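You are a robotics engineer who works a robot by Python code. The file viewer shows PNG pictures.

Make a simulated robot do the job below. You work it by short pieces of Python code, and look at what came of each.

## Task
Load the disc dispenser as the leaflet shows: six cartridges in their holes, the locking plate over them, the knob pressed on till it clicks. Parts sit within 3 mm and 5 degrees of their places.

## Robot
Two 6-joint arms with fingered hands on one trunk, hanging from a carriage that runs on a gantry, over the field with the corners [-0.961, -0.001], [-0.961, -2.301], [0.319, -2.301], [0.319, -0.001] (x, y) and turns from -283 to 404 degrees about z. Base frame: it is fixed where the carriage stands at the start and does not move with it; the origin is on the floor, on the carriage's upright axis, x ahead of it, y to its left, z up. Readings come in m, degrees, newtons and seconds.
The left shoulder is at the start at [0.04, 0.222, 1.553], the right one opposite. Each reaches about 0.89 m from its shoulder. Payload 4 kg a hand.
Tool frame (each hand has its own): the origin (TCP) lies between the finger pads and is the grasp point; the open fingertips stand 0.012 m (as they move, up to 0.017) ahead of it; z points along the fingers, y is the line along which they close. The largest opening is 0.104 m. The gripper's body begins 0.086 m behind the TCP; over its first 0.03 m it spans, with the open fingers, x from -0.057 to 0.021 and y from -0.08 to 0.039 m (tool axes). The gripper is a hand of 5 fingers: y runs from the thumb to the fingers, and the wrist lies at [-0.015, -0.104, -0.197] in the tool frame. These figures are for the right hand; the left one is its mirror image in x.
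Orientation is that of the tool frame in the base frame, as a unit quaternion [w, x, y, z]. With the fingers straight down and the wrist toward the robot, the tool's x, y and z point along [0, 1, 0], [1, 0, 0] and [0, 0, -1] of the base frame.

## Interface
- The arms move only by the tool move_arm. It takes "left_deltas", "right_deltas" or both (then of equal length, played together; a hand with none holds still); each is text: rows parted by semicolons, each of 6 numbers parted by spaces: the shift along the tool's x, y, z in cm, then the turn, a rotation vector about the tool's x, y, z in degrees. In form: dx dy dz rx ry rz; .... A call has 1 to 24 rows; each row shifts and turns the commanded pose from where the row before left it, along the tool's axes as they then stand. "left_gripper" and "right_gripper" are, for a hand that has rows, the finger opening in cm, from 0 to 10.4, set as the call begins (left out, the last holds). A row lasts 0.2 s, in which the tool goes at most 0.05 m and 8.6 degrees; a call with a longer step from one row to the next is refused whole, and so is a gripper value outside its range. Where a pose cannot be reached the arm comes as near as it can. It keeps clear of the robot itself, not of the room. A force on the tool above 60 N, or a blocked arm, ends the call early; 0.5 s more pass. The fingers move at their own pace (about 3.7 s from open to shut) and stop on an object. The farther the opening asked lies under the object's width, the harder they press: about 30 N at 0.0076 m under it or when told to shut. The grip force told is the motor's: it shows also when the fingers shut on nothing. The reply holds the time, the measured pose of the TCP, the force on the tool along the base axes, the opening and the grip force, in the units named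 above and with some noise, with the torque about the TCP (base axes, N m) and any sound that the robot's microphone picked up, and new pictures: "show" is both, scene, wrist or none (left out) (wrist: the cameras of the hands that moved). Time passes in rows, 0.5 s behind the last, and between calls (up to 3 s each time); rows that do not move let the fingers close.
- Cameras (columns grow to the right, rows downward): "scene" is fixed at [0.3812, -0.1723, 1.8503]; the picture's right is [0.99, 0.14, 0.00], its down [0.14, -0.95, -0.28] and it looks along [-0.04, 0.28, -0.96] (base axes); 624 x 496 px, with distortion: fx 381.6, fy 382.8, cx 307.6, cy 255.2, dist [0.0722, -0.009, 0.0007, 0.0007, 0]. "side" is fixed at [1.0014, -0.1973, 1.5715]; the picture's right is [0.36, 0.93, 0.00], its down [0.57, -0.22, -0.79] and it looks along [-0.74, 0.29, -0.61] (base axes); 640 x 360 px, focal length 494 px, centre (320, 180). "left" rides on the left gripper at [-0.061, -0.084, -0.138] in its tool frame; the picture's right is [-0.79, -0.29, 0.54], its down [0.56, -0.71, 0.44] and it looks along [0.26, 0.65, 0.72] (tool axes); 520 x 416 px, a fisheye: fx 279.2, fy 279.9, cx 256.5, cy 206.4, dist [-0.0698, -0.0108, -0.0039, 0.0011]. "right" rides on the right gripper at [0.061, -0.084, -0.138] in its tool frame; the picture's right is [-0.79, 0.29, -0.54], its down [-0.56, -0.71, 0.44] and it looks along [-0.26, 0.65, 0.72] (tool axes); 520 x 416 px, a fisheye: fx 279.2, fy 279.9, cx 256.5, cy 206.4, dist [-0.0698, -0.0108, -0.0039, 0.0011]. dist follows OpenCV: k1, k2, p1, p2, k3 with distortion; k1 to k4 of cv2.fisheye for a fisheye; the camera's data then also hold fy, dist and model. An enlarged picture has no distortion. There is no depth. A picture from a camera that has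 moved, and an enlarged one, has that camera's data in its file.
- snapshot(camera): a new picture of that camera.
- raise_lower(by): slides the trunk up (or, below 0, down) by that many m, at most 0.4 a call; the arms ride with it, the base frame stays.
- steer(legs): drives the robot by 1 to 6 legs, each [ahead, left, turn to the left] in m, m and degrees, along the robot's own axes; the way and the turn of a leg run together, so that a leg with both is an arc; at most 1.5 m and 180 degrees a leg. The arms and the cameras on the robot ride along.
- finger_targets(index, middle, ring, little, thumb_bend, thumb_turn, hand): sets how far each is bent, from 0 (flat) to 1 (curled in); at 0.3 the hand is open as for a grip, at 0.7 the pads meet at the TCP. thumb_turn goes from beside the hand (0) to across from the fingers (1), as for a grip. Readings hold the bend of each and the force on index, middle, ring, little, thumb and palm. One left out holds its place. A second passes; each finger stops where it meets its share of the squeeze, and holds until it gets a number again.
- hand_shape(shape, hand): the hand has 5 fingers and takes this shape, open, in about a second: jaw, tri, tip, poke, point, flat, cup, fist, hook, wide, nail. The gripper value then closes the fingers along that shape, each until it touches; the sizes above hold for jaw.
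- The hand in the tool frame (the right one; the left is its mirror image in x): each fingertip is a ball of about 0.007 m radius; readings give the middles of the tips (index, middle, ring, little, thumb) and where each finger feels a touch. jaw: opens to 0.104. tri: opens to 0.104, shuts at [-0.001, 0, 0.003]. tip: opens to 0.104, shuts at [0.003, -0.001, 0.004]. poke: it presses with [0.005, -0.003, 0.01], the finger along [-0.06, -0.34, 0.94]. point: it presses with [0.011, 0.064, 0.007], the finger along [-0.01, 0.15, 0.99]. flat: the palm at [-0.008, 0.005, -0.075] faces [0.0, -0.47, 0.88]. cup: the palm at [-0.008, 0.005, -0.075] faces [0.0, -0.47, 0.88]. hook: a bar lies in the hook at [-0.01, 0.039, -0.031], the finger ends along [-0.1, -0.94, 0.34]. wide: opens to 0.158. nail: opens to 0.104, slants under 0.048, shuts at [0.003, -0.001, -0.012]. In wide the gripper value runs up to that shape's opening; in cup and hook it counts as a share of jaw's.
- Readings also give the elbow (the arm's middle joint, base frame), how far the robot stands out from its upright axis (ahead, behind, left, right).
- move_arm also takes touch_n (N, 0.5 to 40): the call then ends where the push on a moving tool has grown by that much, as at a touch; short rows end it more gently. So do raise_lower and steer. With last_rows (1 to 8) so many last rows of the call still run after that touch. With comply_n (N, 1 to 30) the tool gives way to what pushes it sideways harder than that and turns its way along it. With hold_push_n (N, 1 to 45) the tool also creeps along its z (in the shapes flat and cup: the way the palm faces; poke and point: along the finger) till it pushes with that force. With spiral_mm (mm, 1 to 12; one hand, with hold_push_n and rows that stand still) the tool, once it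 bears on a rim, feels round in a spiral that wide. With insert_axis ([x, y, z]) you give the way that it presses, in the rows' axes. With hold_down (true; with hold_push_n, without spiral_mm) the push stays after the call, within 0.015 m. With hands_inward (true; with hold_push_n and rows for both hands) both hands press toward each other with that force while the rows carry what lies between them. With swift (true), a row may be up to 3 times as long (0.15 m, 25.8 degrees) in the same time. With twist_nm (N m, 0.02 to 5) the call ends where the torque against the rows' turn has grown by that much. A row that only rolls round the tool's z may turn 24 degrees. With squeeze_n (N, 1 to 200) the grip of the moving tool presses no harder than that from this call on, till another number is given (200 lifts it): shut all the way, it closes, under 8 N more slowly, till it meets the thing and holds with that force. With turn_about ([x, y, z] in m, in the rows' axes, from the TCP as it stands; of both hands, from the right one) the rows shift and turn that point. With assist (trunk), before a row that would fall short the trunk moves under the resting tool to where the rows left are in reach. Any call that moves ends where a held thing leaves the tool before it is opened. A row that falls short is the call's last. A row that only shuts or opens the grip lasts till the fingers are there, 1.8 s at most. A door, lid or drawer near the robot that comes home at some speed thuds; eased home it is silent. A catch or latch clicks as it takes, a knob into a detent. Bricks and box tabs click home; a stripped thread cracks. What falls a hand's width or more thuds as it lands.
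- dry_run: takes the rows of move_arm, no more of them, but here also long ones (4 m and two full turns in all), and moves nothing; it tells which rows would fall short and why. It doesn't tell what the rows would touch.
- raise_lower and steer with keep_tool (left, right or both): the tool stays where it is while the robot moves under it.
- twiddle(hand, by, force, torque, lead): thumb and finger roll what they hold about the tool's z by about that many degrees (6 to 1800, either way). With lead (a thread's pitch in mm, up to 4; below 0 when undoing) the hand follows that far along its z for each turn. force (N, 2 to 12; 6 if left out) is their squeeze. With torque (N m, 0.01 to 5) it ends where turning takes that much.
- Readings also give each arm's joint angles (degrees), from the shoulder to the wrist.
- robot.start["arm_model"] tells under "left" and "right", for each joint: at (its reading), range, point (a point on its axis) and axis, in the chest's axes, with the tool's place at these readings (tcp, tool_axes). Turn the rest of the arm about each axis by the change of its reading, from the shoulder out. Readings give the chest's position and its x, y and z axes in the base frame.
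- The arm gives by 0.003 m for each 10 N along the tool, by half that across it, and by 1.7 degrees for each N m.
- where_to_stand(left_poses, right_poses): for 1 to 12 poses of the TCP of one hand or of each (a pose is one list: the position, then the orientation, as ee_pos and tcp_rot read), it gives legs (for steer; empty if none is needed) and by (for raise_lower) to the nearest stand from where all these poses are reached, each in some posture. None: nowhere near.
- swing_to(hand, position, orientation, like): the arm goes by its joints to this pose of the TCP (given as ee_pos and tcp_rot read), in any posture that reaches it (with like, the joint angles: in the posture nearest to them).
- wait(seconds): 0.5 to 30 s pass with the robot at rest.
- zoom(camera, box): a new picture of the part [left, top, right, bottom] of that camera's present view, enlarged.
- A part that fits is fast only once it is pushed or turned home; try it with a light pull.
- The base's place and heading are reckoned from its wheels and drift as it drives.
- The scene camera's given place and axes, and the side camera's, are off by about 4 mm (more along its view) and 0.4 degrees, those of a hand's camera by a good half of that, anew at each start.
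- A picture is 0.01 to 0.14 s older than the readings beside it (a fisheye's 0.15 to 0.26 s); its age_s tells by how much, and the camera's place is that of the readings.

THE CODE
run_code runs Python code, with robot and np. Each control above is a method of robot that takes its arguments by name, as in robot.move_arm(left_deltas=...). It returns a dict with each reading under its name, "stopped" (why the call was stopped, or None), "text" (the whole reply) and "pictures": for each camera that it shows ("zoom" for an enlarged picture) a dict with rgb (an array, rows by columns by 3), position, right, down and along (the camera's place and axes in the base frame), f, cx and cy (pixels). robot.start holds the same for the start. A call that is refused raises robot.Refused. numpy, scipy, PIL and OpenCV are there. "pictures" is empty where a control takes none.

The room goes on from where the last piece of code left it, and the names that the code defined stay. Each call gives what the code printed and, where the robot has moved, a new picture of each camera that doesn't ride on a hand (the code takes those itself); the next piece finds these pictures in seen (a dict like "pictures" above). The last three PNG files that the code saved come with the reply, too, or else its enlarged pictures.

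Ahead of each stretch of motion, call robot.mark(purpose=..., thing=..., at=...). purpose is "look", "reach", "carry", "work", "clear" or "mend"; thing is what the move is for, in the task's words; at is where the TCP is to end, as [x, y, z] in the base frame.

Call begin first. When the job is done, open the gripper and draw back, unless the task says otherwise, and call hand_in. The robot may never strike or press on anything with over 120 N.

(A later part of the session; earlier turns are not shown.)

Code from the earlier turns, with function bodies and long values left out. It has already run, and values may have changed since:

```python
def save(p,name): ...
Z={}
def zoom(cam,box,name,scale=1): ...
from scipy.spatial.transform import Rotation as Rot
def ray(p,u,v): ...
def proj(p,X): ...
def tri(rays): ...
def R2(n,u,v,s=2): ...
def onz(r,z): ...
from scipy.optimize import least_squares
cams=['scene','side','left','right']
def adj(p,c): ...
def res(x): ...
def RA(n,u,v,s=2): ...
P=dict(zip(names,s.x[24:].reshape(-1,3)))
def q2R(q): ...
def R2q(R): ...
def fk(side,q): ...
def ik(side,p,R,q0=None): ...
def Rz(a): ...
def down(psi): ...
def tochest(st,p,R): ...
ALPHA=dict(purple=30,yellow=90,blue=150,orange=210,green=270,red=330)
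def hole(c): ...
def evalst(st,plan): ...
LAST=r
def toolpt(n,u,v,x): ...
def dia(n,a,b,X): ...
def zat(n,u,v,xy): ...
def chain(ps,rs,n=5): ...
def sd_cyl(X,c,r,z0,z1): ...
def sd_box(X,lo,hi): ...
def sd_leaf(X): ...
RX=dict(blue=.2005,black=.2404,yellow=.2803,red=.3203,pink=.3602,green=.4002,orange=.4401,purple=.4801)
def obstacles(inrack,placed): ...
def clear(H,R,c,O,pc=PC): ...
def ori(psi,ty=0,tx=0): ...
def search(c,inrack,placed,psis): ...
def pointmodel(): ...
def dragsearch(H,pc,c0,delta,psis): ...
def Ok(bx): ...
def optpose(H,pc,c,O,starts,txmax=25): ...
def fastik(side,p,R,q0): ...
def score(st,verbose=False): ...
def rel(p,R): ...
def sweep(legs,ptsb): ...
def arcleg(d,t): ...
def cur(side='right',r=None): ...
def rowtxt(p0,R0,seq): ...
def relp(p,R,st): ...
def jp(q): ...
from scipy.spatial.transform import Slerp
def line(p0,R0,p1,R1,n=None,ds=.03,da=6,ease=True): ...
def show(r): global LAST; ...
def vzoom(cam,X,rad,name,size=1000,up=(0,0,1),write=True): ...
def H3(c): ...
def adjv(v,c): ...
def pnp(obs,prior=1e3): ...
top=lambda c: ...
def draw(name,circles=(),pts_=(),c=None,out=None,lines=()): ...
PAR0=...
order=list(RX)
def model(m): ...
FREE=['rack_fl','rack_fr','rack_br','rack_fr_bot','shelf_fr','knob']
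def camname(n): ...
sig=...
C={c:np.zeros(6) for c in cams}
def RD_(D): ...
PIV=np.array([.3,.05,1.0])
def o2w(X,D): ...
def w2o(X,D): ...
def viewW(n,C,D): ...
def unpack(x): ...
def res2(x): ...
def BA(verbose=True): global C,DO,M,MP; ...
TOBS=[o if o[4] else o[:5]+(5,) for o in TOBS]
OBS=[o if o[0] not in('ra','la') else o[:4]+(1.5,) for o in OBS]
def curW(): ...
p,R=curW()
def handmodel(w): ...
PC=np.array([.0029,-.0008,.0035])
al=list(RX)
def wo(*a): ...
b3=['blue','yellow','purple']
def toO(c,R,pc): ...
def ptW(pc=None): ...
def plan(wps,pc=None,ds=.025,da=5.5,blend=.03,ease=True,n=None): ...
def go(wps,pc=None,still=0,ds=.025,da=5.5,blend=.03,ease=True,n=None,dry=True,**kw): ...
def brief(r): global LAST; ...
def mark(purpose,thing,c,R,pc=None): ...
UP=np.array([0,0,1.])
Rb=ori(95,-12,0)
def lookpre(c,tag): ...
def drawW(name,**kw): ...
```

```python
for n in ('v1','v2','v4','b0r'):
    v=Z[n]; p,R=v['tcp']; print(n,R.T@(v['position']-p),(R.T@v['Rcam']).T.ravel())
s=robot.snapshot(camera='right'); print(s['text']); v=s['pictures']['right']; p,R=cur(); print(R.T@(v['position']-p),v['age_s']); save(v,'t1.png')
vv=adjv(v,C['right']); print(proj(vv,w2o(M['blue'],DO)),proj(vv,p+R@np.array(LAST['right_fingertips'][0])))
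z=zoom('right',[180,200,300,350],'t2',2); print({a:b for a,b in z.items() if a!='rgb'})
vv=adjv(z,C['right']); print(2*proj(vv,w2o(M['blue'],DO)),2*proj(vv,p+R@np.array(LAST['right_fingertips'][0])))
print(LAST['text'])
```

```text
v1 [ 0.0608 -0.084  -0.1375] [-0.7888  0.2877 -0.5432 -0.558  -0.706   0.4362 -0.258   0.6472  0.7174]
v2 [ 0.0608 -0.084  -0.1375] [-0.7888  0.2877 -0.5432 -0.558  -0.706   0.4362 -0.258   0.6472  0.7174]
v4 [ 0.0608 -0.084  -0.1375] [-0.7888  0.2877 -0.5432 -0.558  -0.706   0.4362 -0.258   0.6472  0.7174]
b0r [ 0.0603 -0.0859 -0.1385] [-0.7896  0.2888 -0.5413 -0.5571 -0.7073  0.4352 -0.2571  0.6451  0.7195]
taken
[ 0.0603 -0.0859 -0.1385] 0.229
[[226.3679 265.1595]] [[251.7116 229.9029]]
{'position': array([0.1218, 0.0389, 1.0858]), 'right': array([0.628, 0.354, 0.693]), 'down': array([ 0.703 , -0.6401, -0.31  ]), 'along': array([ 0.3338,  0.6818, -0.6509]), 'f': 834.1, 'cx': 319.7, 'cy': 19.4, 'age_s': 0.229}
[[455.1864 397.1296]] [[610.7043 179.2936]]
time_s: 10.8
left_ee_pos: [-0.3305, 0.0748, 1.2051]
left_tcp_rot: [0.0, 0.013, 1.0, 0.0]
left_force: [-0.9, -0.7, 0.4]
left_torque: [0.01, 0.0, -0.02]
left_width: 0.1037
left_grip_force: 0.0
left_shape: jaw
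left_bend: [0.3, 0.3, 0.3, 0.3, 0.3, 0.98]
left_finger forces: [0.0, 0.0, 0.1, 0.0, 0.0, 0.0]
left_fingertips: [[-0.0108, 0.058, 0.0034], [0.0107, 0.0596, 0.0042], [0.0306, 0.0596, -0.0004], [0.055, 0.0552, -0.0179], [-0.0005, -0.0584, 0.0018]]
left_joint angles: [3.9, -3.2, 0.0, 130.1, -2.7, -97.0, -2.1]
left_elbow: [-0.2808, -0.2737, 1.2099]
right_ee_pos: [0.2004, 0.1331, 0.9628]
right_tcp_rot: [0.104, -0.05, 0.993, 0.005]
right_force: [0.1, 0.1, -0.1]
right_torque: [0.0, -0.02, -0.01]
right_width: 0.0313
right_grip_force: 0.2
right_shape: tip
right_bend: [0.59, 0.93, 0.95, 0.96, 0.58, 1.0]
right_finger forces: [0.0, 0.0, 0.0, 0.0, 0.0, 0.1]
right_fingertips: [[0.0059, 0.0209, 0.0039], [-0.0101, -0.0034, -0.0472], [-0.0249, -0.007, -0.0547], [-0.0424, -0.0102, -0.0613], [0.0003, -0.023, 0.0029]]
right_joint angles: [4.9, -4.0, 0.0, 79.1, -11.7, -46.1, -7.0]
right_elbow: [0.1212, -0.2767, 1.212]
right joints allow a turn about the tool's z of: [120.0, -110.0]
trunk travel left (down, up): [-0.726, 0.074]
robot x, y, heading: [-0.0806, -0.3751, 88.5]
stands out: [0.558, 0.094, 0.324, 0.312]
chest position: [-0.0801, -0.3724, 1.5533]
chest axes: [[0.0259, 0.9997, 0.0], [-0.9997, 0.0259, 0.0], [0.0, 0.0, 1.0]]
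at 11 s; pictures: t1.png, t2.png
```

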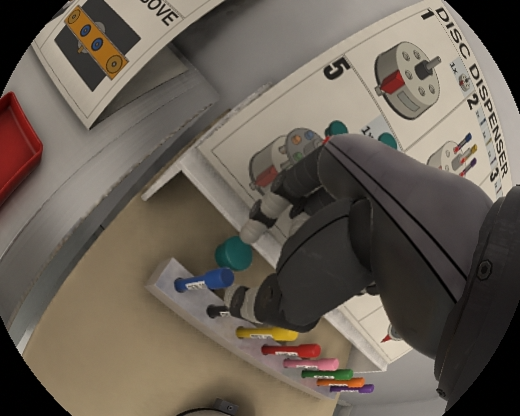

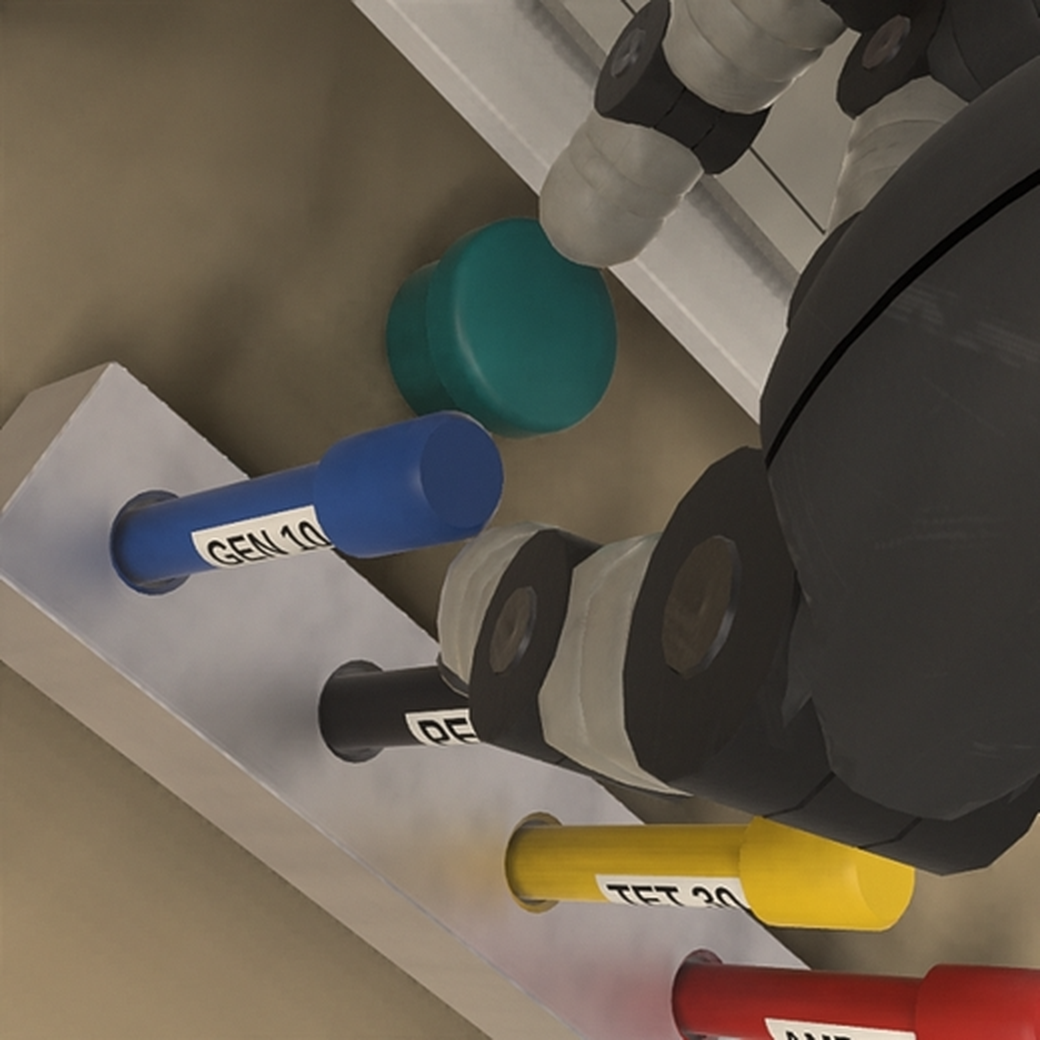

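```python
r=robot.wait(seconds=0.5); brief(r); print(r['right_ee_pos'],r['right_tcp_rot'],ptW()[0]-M['blue'])
lookpre('blue','b0')
v=Z['b0r']; p,R=v['tcp']; print(R.T@(v['position']-p),(R.T@v['Rcam']).T.ravel())
```

```text
t 11.3 stop None F [-0.6, 0.3, 0.9] w 0.0313 grip 0.0 ff [0.0, 0.0, 0.0, 0.1, 0.0, 0.0] z 1.5533 {'left_mean force': [-0.13, 0.0, 0.1], 'right_mean force': [-0.06, -0.05, 0.07]}
[0.2005, 0.1329, 0.963] [0.104, -0.05, 0.993, 0.005] [0.0002 0.0012 0.0184]
[ 0.0603 -0.086  -0.1384] [-0.7895  0.2886 -0.5417 -0.5574 -0.7068  0.4357 -0.2572  0.6459  0.7189]
at 11 s; pictures: scene, side, b0r.png, b0s.png
```

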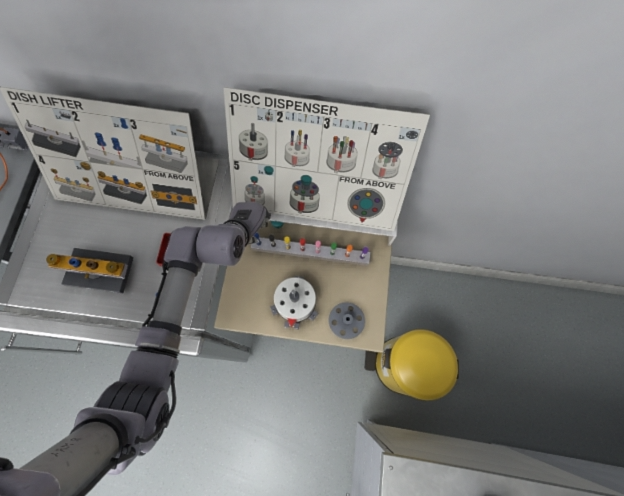

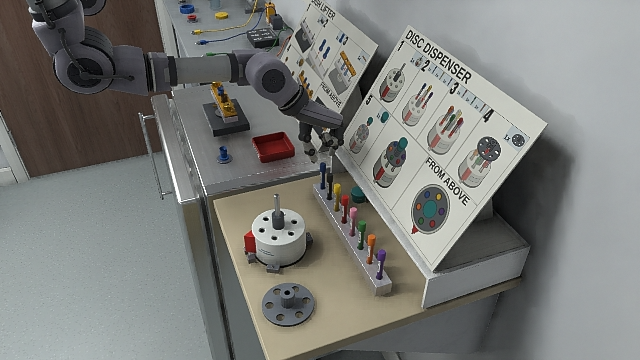

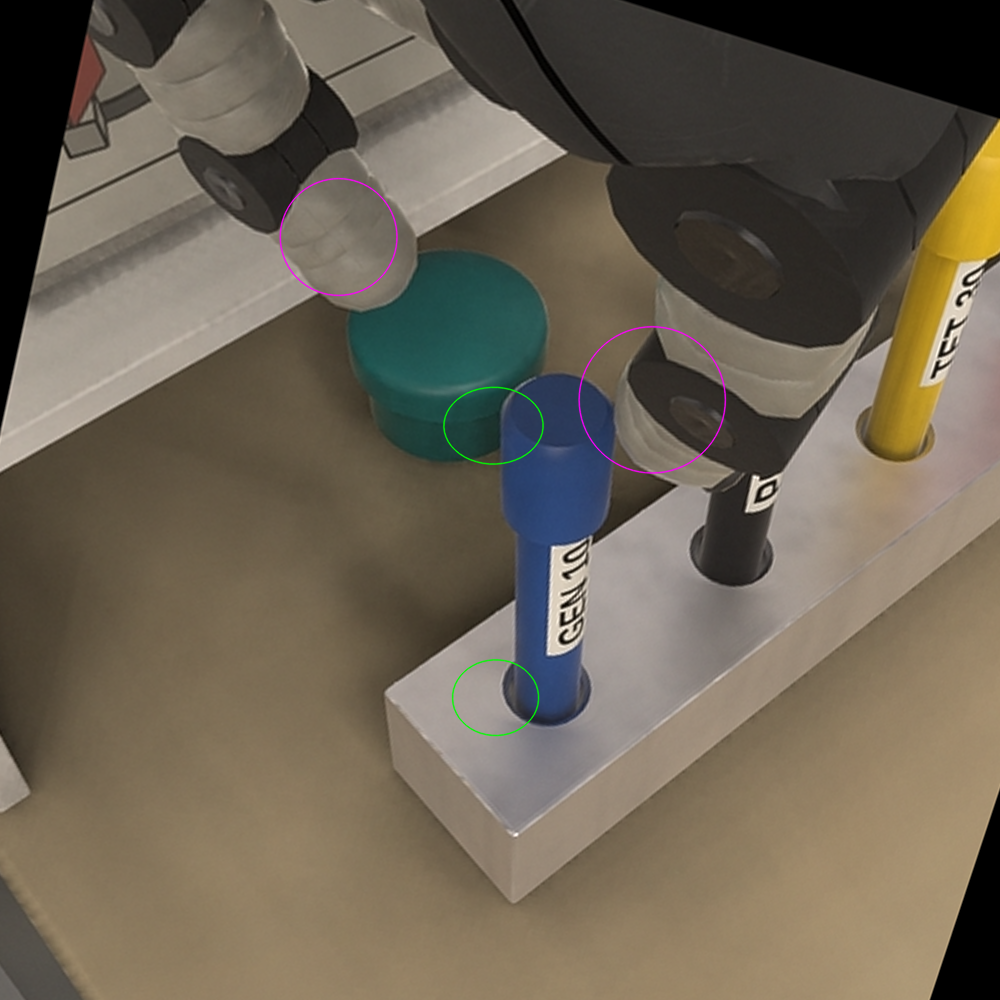

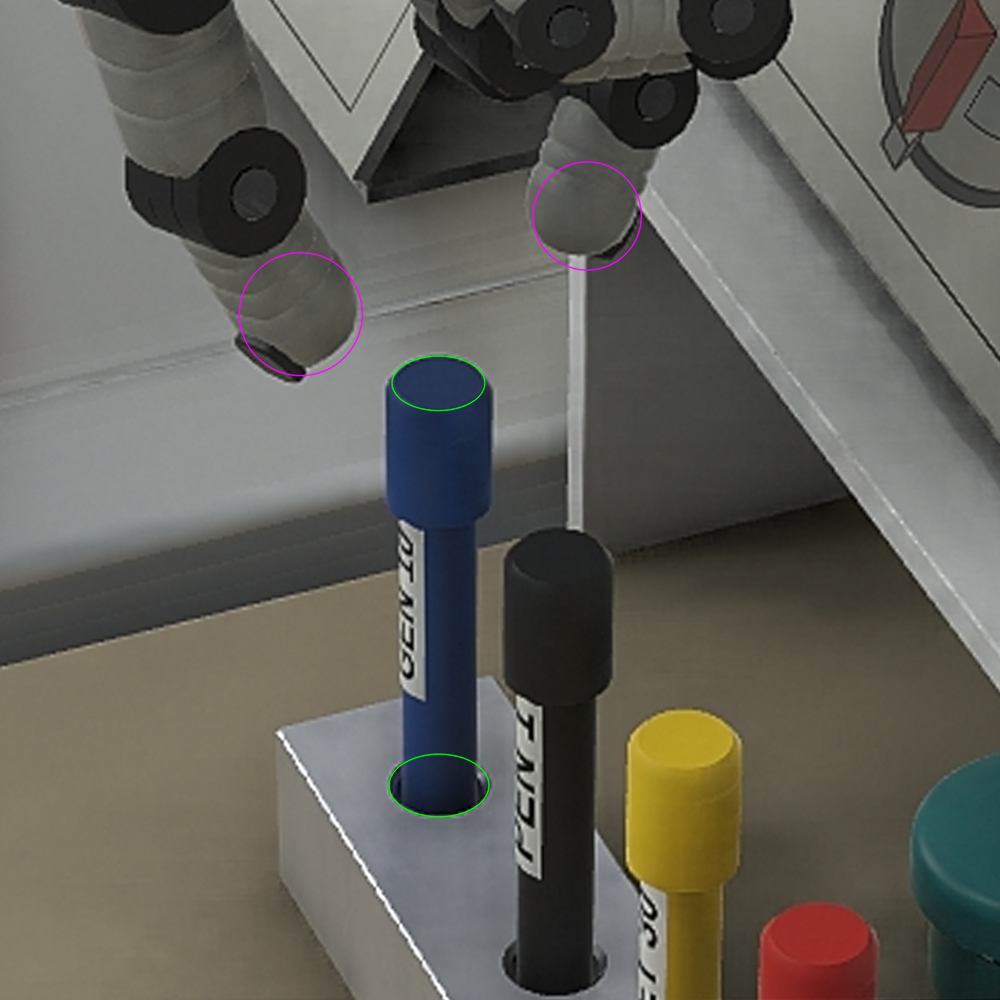

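```python
save(Z['b0r'],'t1.png')
vzoom('right',np.array([.39,.128,.91]),.06,'b0q')
vzoom('right',np.array([.15,.17,.90]),.06,'b0p')
```

```text
at 11 s; pictures: t1.png, b0q.png, b0p.png
```

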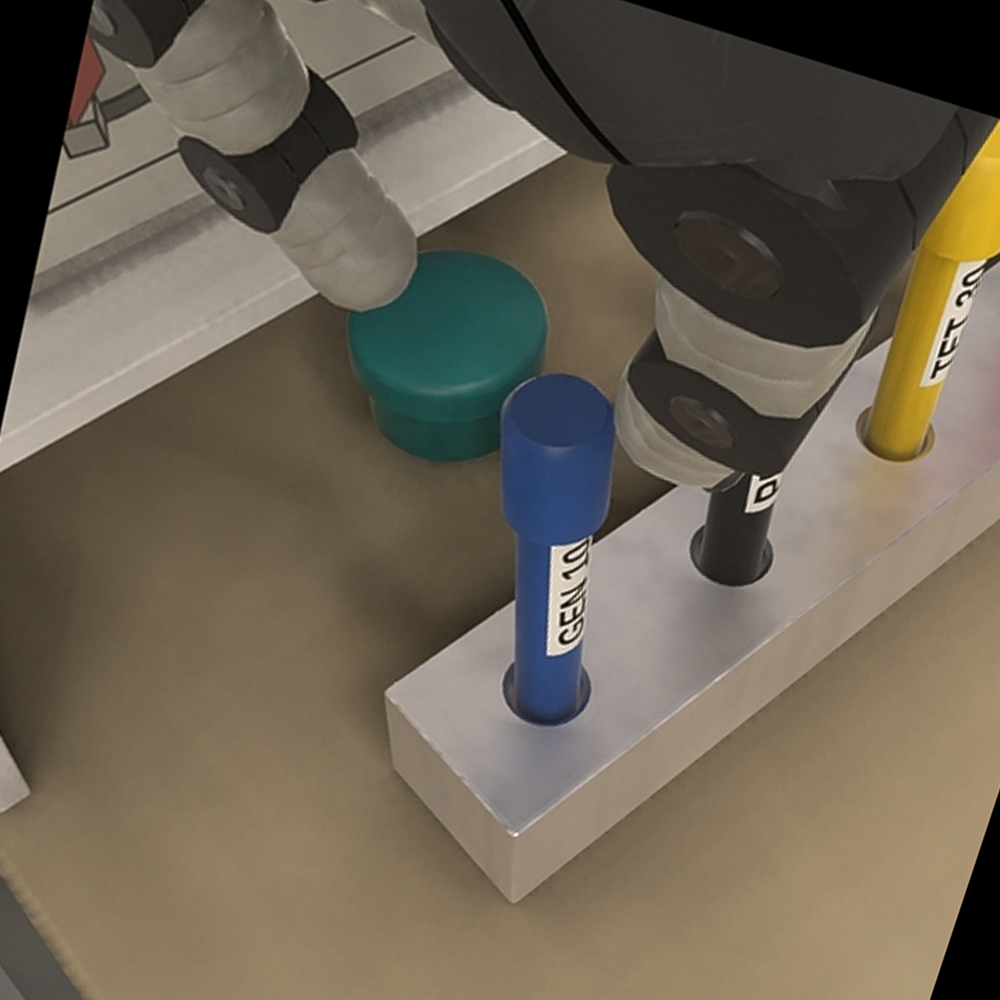

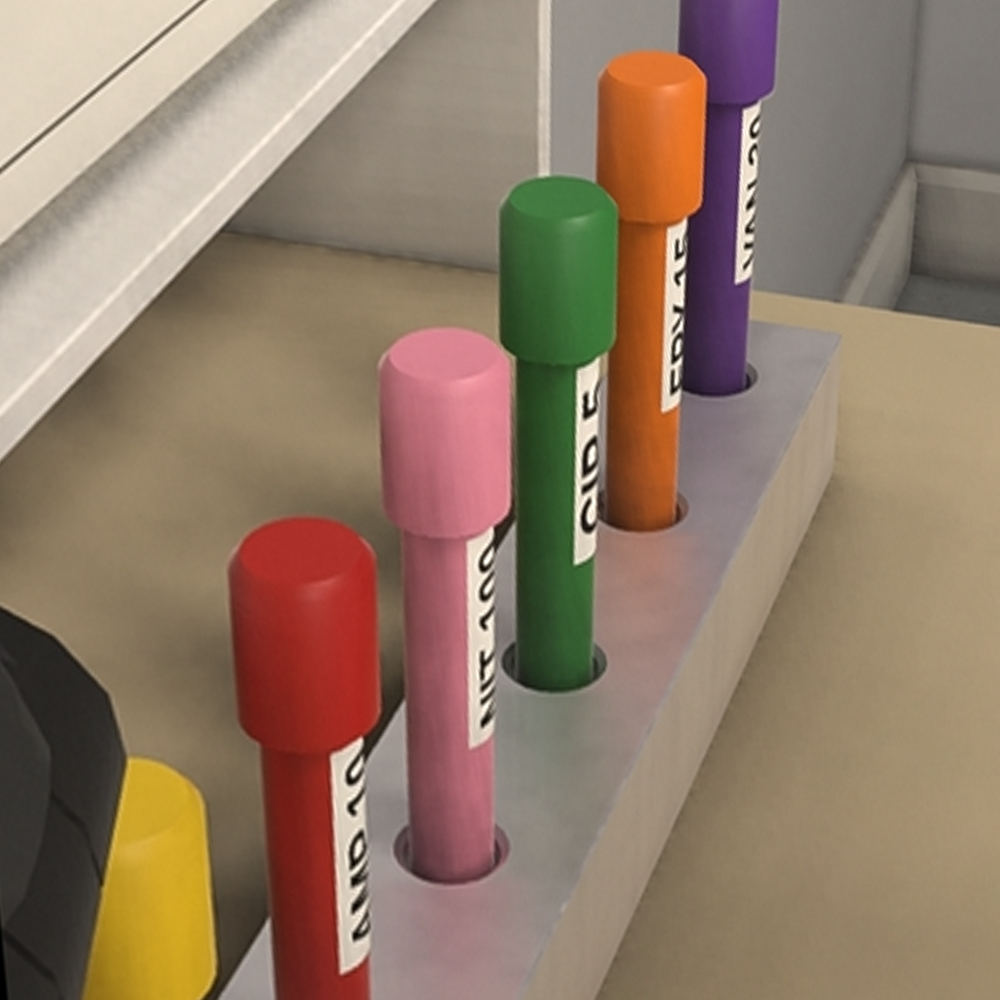

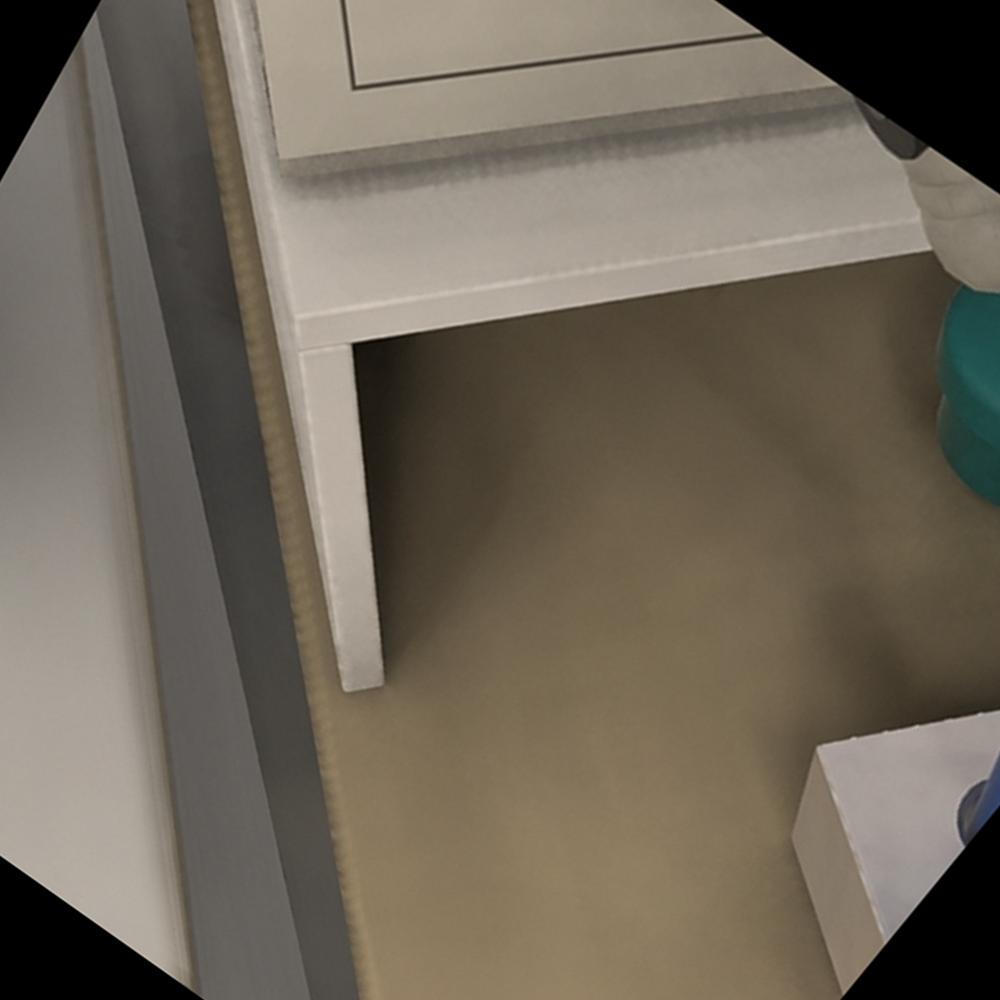

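```python
E0p=np.array([.061,-.084,-.138]); E0R=np.array([[-0.7888,0.2877,-0.5432],[-0.558,-0.706,0.4362],[-0.258,0.6472,0.7174]]).T
E0R=Rot.from_matrix(E0R).as_matrix()
def handview(n,p,R,E):
    """view n when the true TCP pose is (p,R)"""
    v=dict(Z[n]); Rc=R@E0R@Rot.from_rotvec(E[3:]).as_matrix(); v['position']=p+R@(E0p+E0R@E[:3]); Q=Rc@Z[n]['Rcam'].T
    for k in('right','down','along'): v[k]=Q@Z[n][k]
    return v
STN={'v1':0,'v2':0,'v4':0,'b0r':1,'b0q':1,'b0p':1,'b0s':1}; STP=[Z['v1']['tcp'],Z['b0r']['tcp']]
OBS+=[('b0r',559,410,'blue',1.3),('b0r',547,688,'blue_h',1.5),('b0r',732,552,'black_h',1.5),('b0r',895,432,'yellow_h',1.5),('b0r',513,833,'rack_fl',1.5),('b0r',448,322,'knob',2.5),
('b0q',302,549,'red',1.5),('b0q',445,354,'pink',1.5),('b0q',558,197,'green',1.5),('b0q',652,68,'orange',1.5),('b0q',452,852,'pink_h',2),('b0q',555,665,'green_h',2),('b0q',840,333,'rack_fr',2.5),
('b0p',296,319,'shelf_fl',2),('ca',78/2,237/2,'shelf_fl',1),('b0s',439,383,'blue',1.3),('b0s',558,555,'black',1.3),('b0s',685,739,'yellow',1.3),('b0s',278,732,'rack_fl',1.5)]
FREE.append('shelf_fl'); P['shelf_fl']=np.array([.126,.1787,.931])
FT=np.array(LAST['right_fingertips'])
TOBS=[('v4',327,386,FT[0],4),('b0r',358,253,FT[0],4),('b0s',580,204,FT[0],5),('b0s',297,308,FT[4],6)]
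def stpose(k,d): p,R=STP[k]; return p+d[:3],Rot.from_rotvec(d[3:]).as_matrix()@R
def unpack(x):
    n=len(PAR0); k=24+n+3*len(FREE)
    return {c:x[6*i:6*i+6] for i,c in enumerate(cams)},dict(zip(PAR0,x[24:24+n])),dict(zip(FREE,x[24+n:k].reshape(-1,3))),x[k:].reshape(-1,6)
def res2(x):
    C,m,F,SD=unpack(x); M=model(m); M.update(F); T=[stpose(k,d) for k,d in enumerate(SD)]
    V={n:(handview(n,*T[STN[n]],C['right']) if Z[n].get('cam')=='right' else adjv(Z[n],C[camname(n)])) for n in set(o[0] for o in OBS+TOBS)}
    out=[(proj(V[n],M[k])[0]-[u,v])/s for n,u,v,k,s in OBS]+[(proj(V[n],T[STN[n]][0]+T[STN[n]][1]@X)[0]-[u,v])/s for n,u,v,X,s in TOBS]
    return np.concatenate(out+[C[c]/sig[c] for c in cams]+[[(m['sp']-.04)/.00003,(m['dr']-.033)/.00005]])
def BA():
    global C,MP,M,SD
    s=least_squares(res2,np.r_[np.concatenate([C[c] for c in cams]),list(PAR0.values()),np.concatenate([P[k] for k in FREE]),np.zeros(6*len(STP))],x_scale=1e-3)
    C,MP,F,SD=unpack(s.x); M=model(MP); M.update(F)
    for c in cams: print(c,C[c][:3]*1000,np.degrees(C[c][3:]))
    for d in SD: print('station',d[:3]*1000,np.degrees(d[3:]))
    print('rms',np.sqrt(np.mean(s.fun**2))); print({k:round(float(v),5) for k,v in MP.items()},F)
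    e=s.fun[:2*(len(OBS)+len(TOBS))].reshape(-1,2)
    for i,(o,ee) in enumerate(zip(OBS+TOBS,e)):
        if np.abs(ee).max()>2 or i>=len(OBS): print(o[0],o[3],ee)
BA()
v=handview('b0r',*stpose(1,SD[1]),C['right']); print('cam true - cam reported',(v['position']-adjv(Z['b0r'],C['right'])['position'])*1000)
```

```text
scene [-0.9793  4.6346 -5.4391] [ 0.0951 -0.1854  0.1141]
side [ 2.8231  0.1228 -2.496 ] [-0.1385  0.216   0.0591]
left [ 0.7249 -2.0141  1.1624] [ 0.1452  0.0249 -0.2117]
right [0.6862 0.4429 0.9431] [-0.0482 -0.0265  0.0504]
station [ 3.1987 -4.6865 -0.1134] [ 0.1226  0.0835 -0.6122]
station [-2.4756 -2.0797 -0.9578] [0.1038 0.0815 0.295 ]
rms 0.5654832460451273
{'rx': 0.20153, 'ry': 0.12679, 'sp': 0.04, 'ra': 0.00123, 'zr': 0.87564, 'zc': 0.94246, 'dx': 0.32155, 'dy': -0.01326, 'dr': 0.03303, 'da': -0.00045, 'zt': 0.91194, 'zs': 0.99, 'px': 0.4607, 'py': -0.04283, 'pa': 1.36033, 'zp': 0.85578, 'zh': 0.88388} {'rack_fl': array([0.182 , 0.1112, 0.8752]), 'rack_fr': array([0.5011, 0.1116, 0.8759]), 'rack_br': array([0.5015, 0.1424, 0.8763]), 'rack_fr_bot': array([0.5014, 0.1119, 0.8507]), 'shelf_fr': array([0.5561, 0.1779, 0.9296]), 'knob': array([0.2393, 0.1989, 0.8743]), 'shelf_fl': array([0.1266, 0.1779, 0.928 ])}
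sc rack_fr_bot [-2.0299  0.7596]
cb rack_fr_bot [ 0.6934 -2.3135]
cb shelf_fr [-0.6435  2.0049]
v4 [0.0059 0.0209 0.0039] [0.1242 0.3288]
b0r [0.0059 0.0209 0.0039] [-0.0108 -0.7249]
b0s [0.0059 0.0209 0.0039] [0.3034 0.3088]
b0s [ 0.0003 -0.023   0.0029] [ 0.4287 -0.2607]
cam true - cam reported [-2.62   -0.7819 -1.5033]
at 11 s; pictures: none, as the robot has not moved
```

```python
def setDO(pread,d):
    global DO
    Q=Rot.from_rotvec(d[3:]).as_matrix(); DO=np.r_[pread+d[:3]-PIV-Q@(pread-PIV),d[3:]]
setDO(STP[1][0],SD[1])
DC=np.array([MP['dx'],MP['dy']]); RX={c:M[c][0] for c in order}
print(ptW()[0]-M['blue'])
go([(M['blue']+.006*UP,Rb),(M['blue']-.008*UP,Rb)],ds=.008,still=2,right_gripper=2.2)
lookpre('blue','b1'); print(LAST['right_fingertips'])
v=Z['b1r']; p,R=v['tcp']; print(R.T@(v['position']-p))
```

```text
[-0.0055  0.0032  0.0156]
t 12.9 stop None F [-0.4, 0.2, -0.5] w 0.0221 grip 0.0 ff [0.0, 0.0, 0.0, 0.0, 0.1, 0.0] z 1.5533 {'left_mean force': [0.21, -0.13, -0.02], 'right_mean force': [0.05, -0.08, 0.15]}
   at [0.2026 0.1261 0.9358] err mm [ 1.  -0.5  1.4] deg [-0.03  0.24 -0.22]
[[0.0074, 0.0178, 0.0047], [-0.0101, -0.0034, -0.0472], [-0.0249, -0.007, -0.0547], [-0.0424, -0.0102, -0.0613], [0.0002, -0.0192, 0.0025]]
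[ 0.0615 -0.0851 -0.1356]
at 13 s; pictures: scene, side, b1r.png, b1s.png
```

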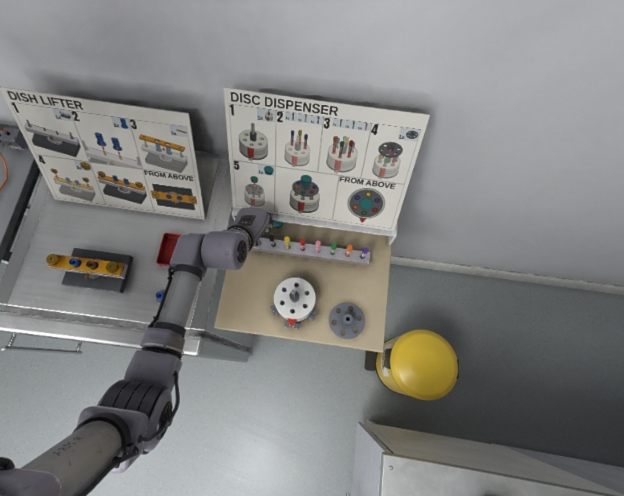

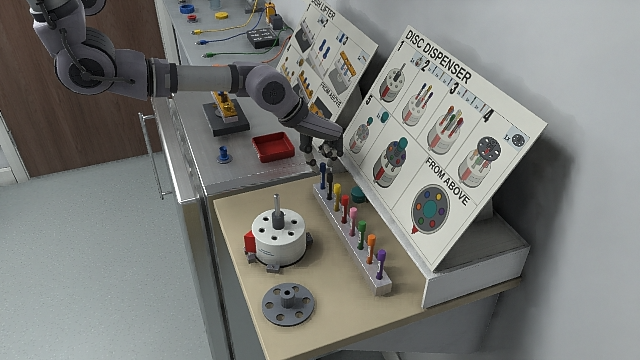

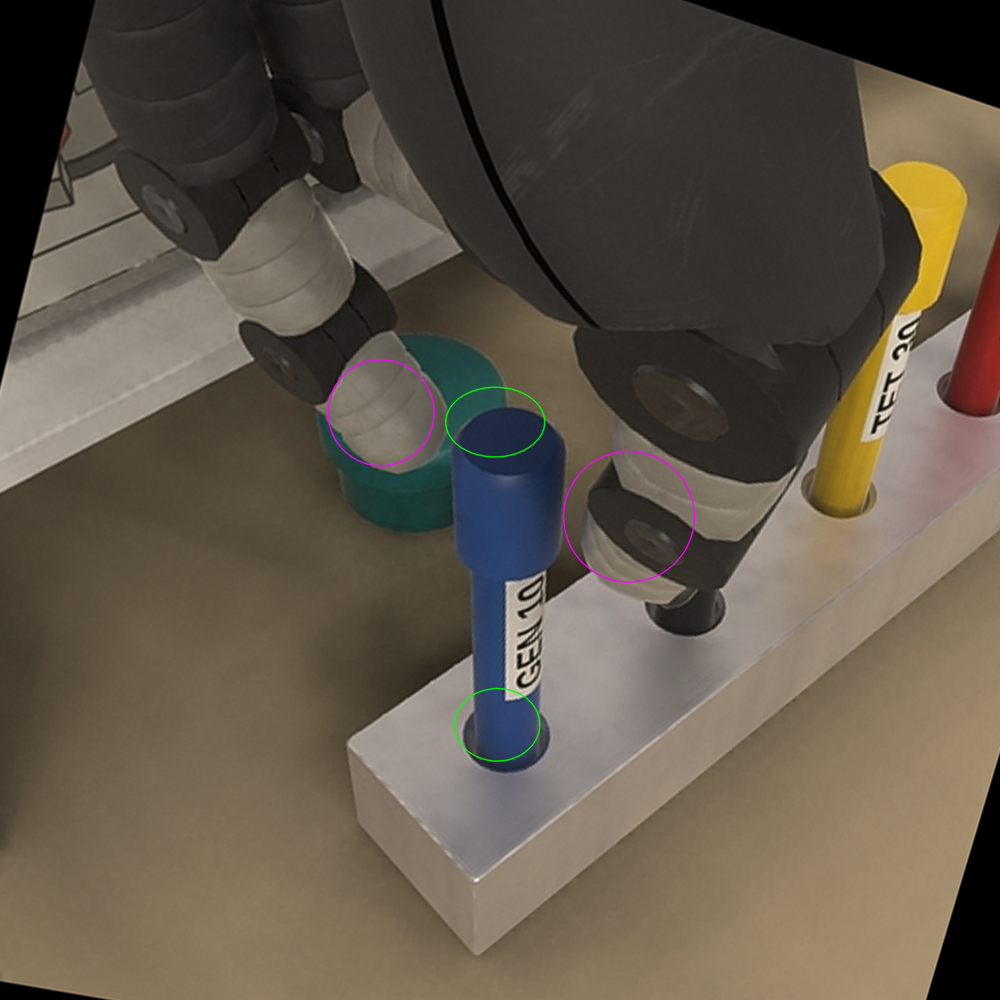

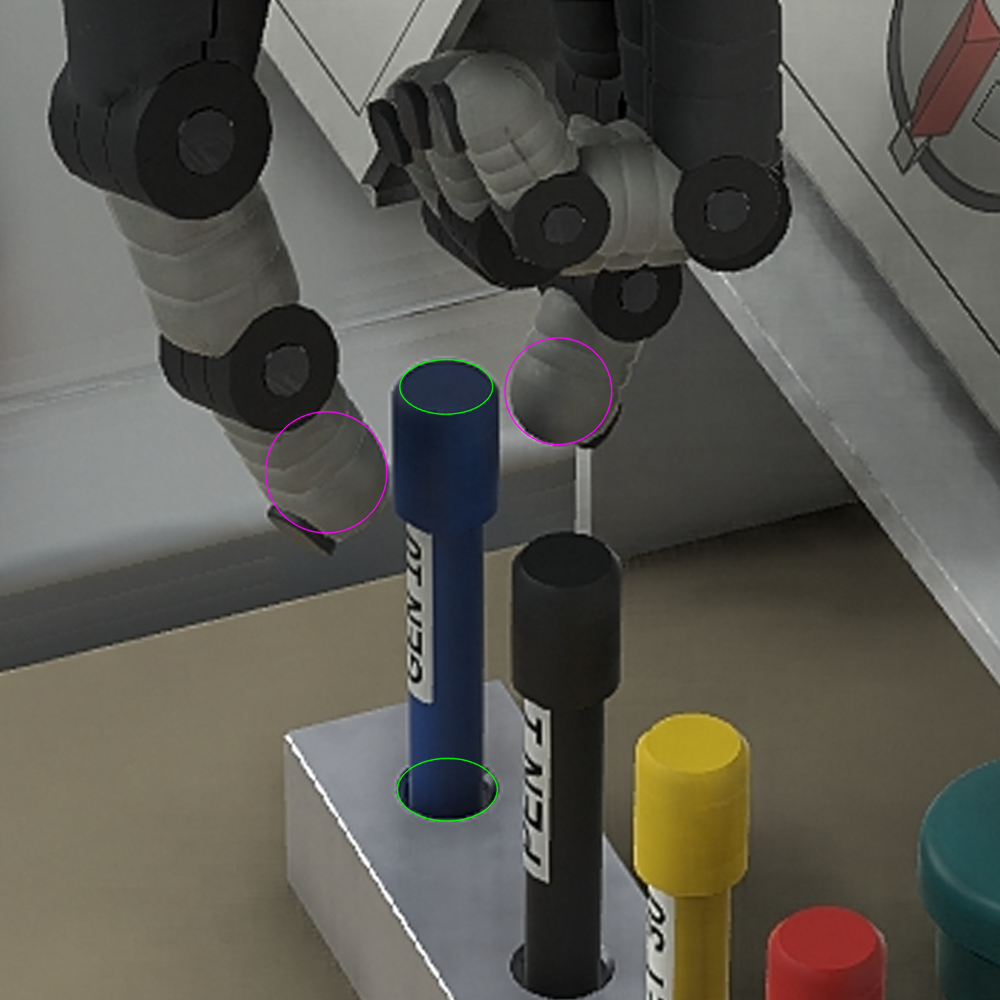

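```python
def viewW(n,C,D):
    if Z[n].get('cam')=='right':
        p,R=Z[n]['tcp']; return handview(n,o2w(p,D),RD_(D)@R,C['right'])
    return adjv(Z[n],C[camname(n)])
def local(obs,tobs=(),apply=True,srot=.1,st=.002):
    """correct the tool reading by landmarks seen from the hand (obs) and tool points seen by fixed cameras (tobs)"""
    n0=(list(obs)+list(tobs))[0][0]; po,Ro=Z[n0]['tcp']; p,R=o2w(po,DO),RD_(DO)@Ro
    def f(d):
        pp=p+d[:3]; RR=Rot.from_rotvec(d[3:]).as_matrix()@R
        return np.concatenate([(proj(handview(n,pp,RR,C['right']),M[k] if isinstance(k,str) else k)[0]-[u,v])/1.5 for n,u,v,k in obs]+[(proj(viewW(n,C,DO),pp+RR@X)[0]-[u,v])/4 for n,u,v,X in tobs]+[d[:3]/st,d[3:]/np.radians(srot)])
    s=least_squares(f,np.zeros(6),x_scale=1e-3); d=s.x
    print('local shift mm',d[:3]*1000,'deg',np.degrees(d[3:]),'res',np.round(s.fun[:-6],1))
    if apply: setDO(po,np.r_[p+d[:3]-po,(Rot.from_rotvec(d[3:])*Rot.from_rotvec(DO[3:])).as_rotvec()]); print('offset now',(o2w(po,DO)-po)*1000,np.degrees(DO[3:]))
FT=np.array(LAST['right_fingertips'])
local([('b1r',509,441,'blue'),('b1r',506,735,'blue_h'),('b1r',478,880,'rack_fl'),('b1r',839,492,'yellow_h')],[('b1s',561,391,FT[0]),('b1s',325,479,FT[4])])
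p,R=curW(); print('cap axis in tool',R.T@(M['blue']-.008*UP-p),'pinch mid',(FT[0]+FT[4])/2)
```

```text
local shift mm [-0.6677  0.7275 -0.4272] deg [-0.0126  0.057  -0.0283] res [-0.2 -1.5  1.3  0.7 -1.7  0.4 -0.1  0.1  0.2 -0.3  1.2 -2. ]
offset now [-3.1555 -1.278  -1.4012] [0.0914 0.1385 0.2666]
cap axis in tool [ 0.0035 -0.001   0.0043] pinch mid [ 0.0038 -0.0007  0.0036]
at 13 s; pictures: none, as the robot has not moved
```

```python
def grip(w,n=1,**kw):
    r=robot.move_arm(right_deltas='; '.join(['0 0 0 0 0 0']*n),right_gripper=w,**kw); brief(r); print('   tips',r['right_fingertips'][0],r['right_fingertips'][4]); return r
r=grip(0,2,squeeze_n=10); print(r['text'])
lookpre('blue','b2')
```

```text
t 14.6 stop None F [-0.2, -0.1, -0.6] w 0.0101 grip 10.2 ff [9.6, 0.0, 0.0, 0.1, 9.1, 0.1] z 1.5533 {'left_mean force': [0.08, 0.07, -0.07], 'right_mean force': [-0.18, 0.22, 0.12], 'right_touch': [[0.005, 0.0058, 0.0037], None, None, None, [0.0006, -0.0066, 0.0027]]}
   tips [0.0069, 0.0099, 0.0039] [-0.0014, -0.0121, 0.0022]
time_s: 14.6
left_ee_pos: [-0.3305, 0.0749, 1.2052]
left_tcp_rot: [0.0, 0.013, 1.0, 0.0]
left_force: [-0.4, 0.3, -0.7]
left_mean force: [0.08, 0.07, -0.07]
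left_torque: [-0.01, 0.0, 0.02]
left_width: 0.1037
left_grip_force: 0.0
left_shape: jaw
left_bend: [0.3, 0.3, 0.3, 0.3, 0.3, 0.98]
left_finger forces: [0.0, 0.1, 0.1, 0.0, 0.0, 0.0]
left_fingertips: [[-0.0108, 0.058, 0.0034], [0.0107, 0.0596, 0.0042], [0.0306, 0.0596, -0.0004], [0.055, 0.0552, -0.0179], [-0.0005, -0.0584, 0.0018]]
left_joint angles: [3.9, -3.2, 0.0, 130.1, -2.7, -97.0, -2.1]
left_elbow: [-0.2808, -0.2737, 1.2099]
right_ee_pos: [0.207, 0.1292, 0.9408]
right_tcp_rot: [0.103, -0.038, 0.994, 0.004]
right_force: [-0.2, -0.1, -0.6]
right_mean force: [-0.18, 0.22, 0.12]
right_torque: [0.05, -0.01, -0.01]
right_width: 0.0101
right_grip_force: 10.2
right_shape: tip
right_bend: [0.68, 0.97, 0.99, 1.0, 0.66, 1.0]
right_finger forces: [9.6, 0.0, 0.0, 0.1, 9.1, 0.1]
right_fingertips: [[0.0069, 0.0099, 0.0039], [-0.0099, -0.0027, -0.0538], [-0.0259, -0.0072, -0.0626], [-0.0414, -0.0095, -0.0669], [-0.0014, -0.0121, 0.0022]]
right_touch: [[0.005, 0.0058, 0.0037], -, -, -, [0.0006, -0.0066, 0.0027]]
right_joint angles: [5.2, -3.3, 0.0, 73.9, -13.0, -41.5, -3.9]
right_elbow: [0.1284, -0.2779, 1.2094]
right joints allow a turn about the tool's z of: [110.0, -100.0]
trunk travel left (down, up): [-0.726, 0.074]
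robot x, y, heading: [-0.0806, -0.3751, 88.5]
stands out: [0.551, 0.094, 0.324, 0.318]
chest position: [-0.0801, -0.3724, 1.5533]
chest axes: [[0.0259, 0.9997, 0.0], [-0.9997, 0.0259, 0.0], [0.0, 0.0, 1.0]]
at 15 s; pictures: scene, side, b2r.png, b2s.png
```

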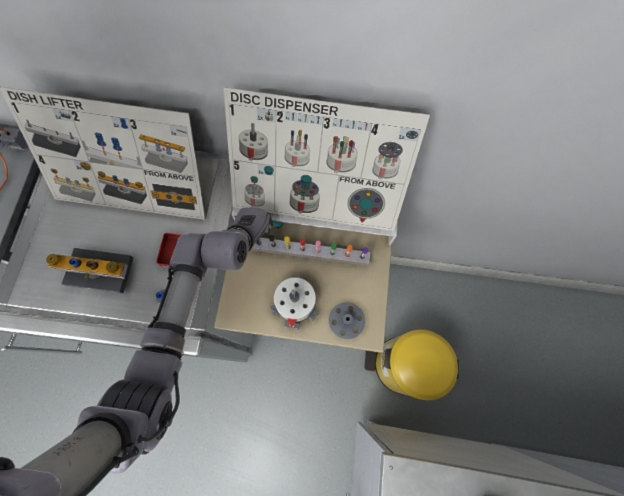

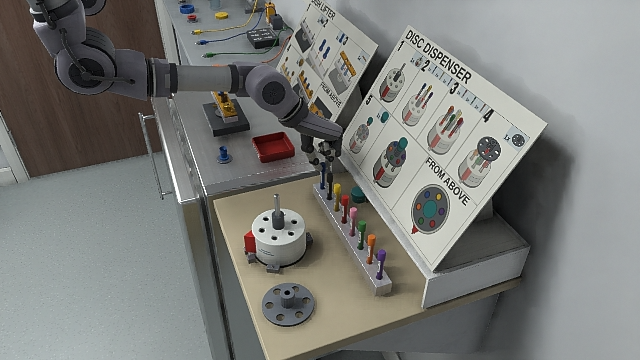

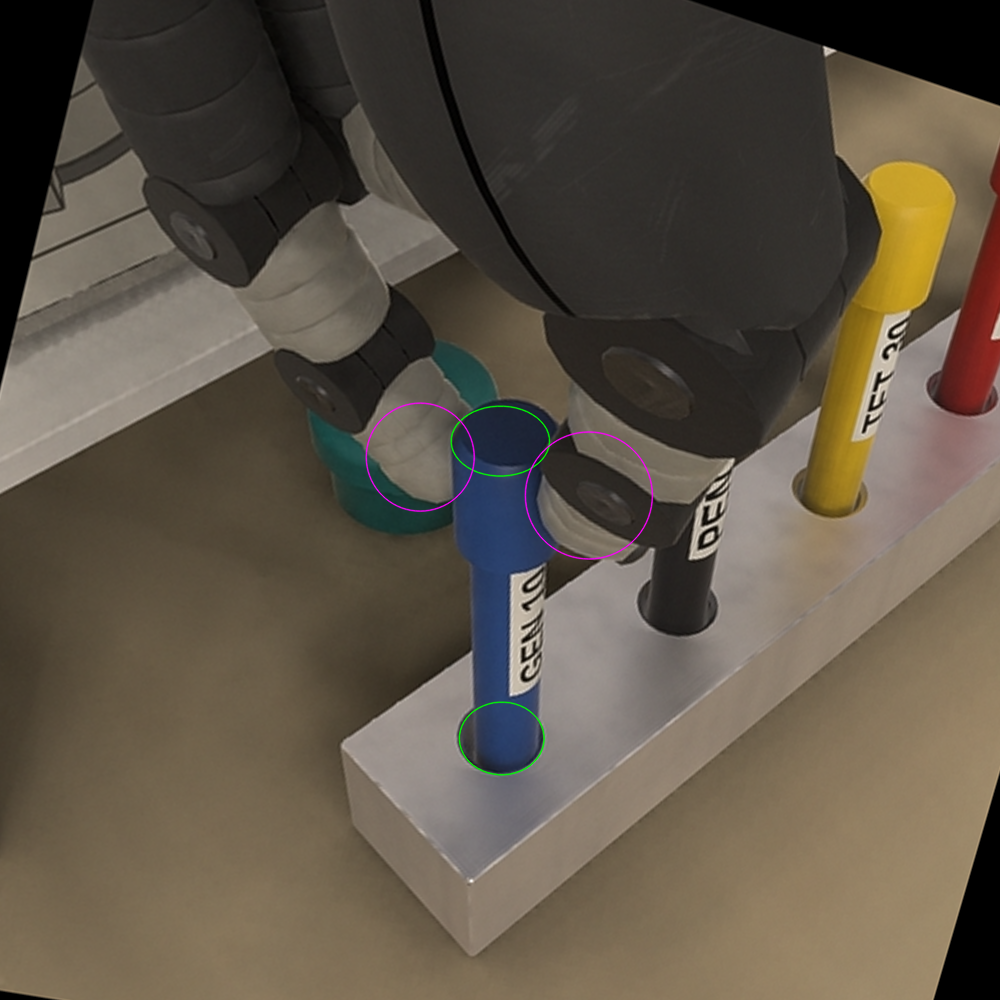

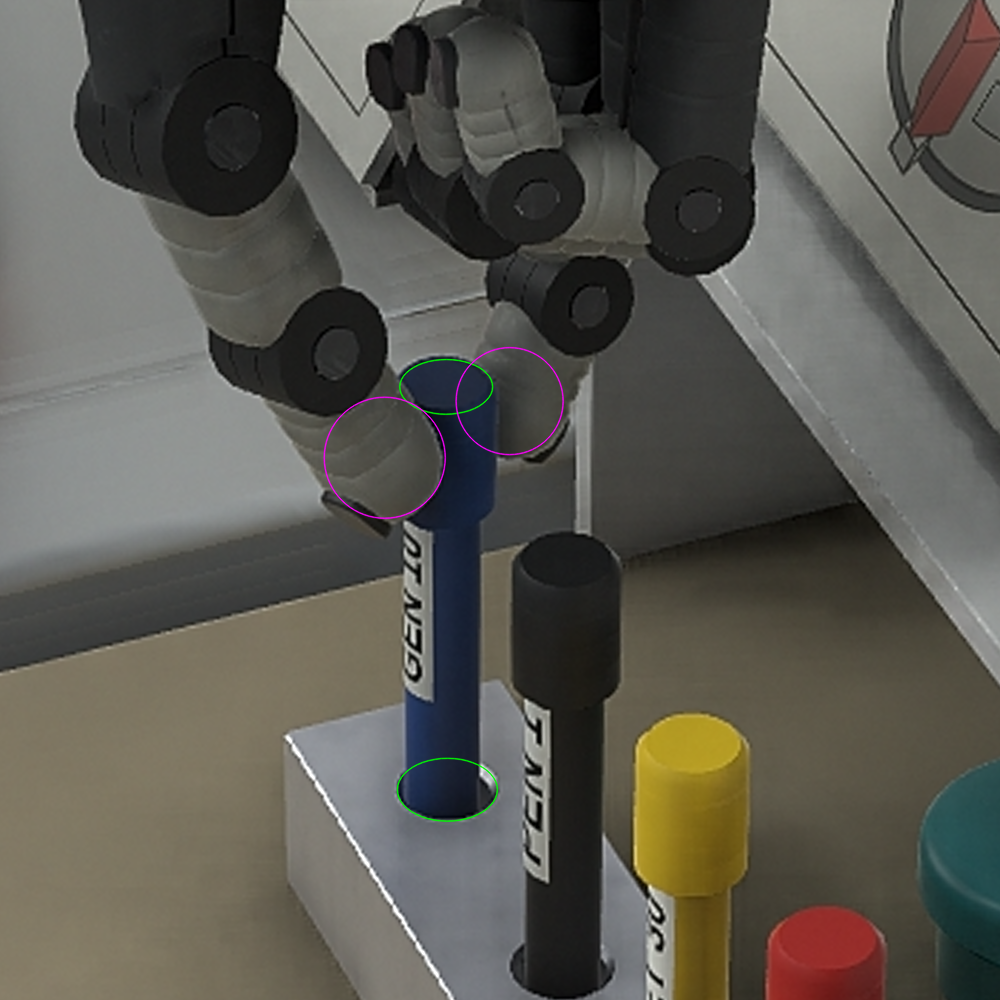

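```python
c0,R0_=ptW(); 
mark('carry','blue cartridge',M['h_blue']+.036*UP,Rb)
go([(c0+.062*UP,R0_),(M['h_blue']+.096*UP,R0_)],ds=.018,blend=.025,still=2)
print(LAST['right_fingertips'])
def lookhole(c,tag,h=.04,rad=.06):
    for cam,nm in(('right',tag+'r'),('side',tag+'s')):
        X=M['h_'+c]+h*UP
        vzoom(cam,w2o(X,DO) if cam=='right' else X,rad,nm)
        drawW(nm,circles=[(M['h_'+k],.0072) for k in ALPHA]+[(M['spindle'],.0037)])
lookhole('blue','b3')
```

```text
t 17.8 stop None F [-0.5, -0.2, -0.3] w 0.0088 grip 9.8 ff [10.1, 0.0, 0.0, 0.0, 10.1, 0.0] z 1.5533 {'left_mean force': [-0.03, 0.17, -0.1], 'right_mean force': [-0.29, 0.12, -0.58], 'right_touch': [[0.0049, 0.0061, 0.0046], None, None, None, [0.0006, -0.0068, 0.0026]]}
   at [0.2923 0.0044 1.0071] err mm [-0.6  1.1 -0.9] deg [-0.01 -0.    0.11]
[[0.0069, 0.0099, 0.0039], [-0.0103, -0.0017, -0.0592], [-0.0264, -0.0038, -0.0659], [-0.0428, -0.0073, -0.0712], [-0.0003, -0.0116, 0.0029]]
at 18 s; pictures: scene, side, b3r.png, b3s.png
```

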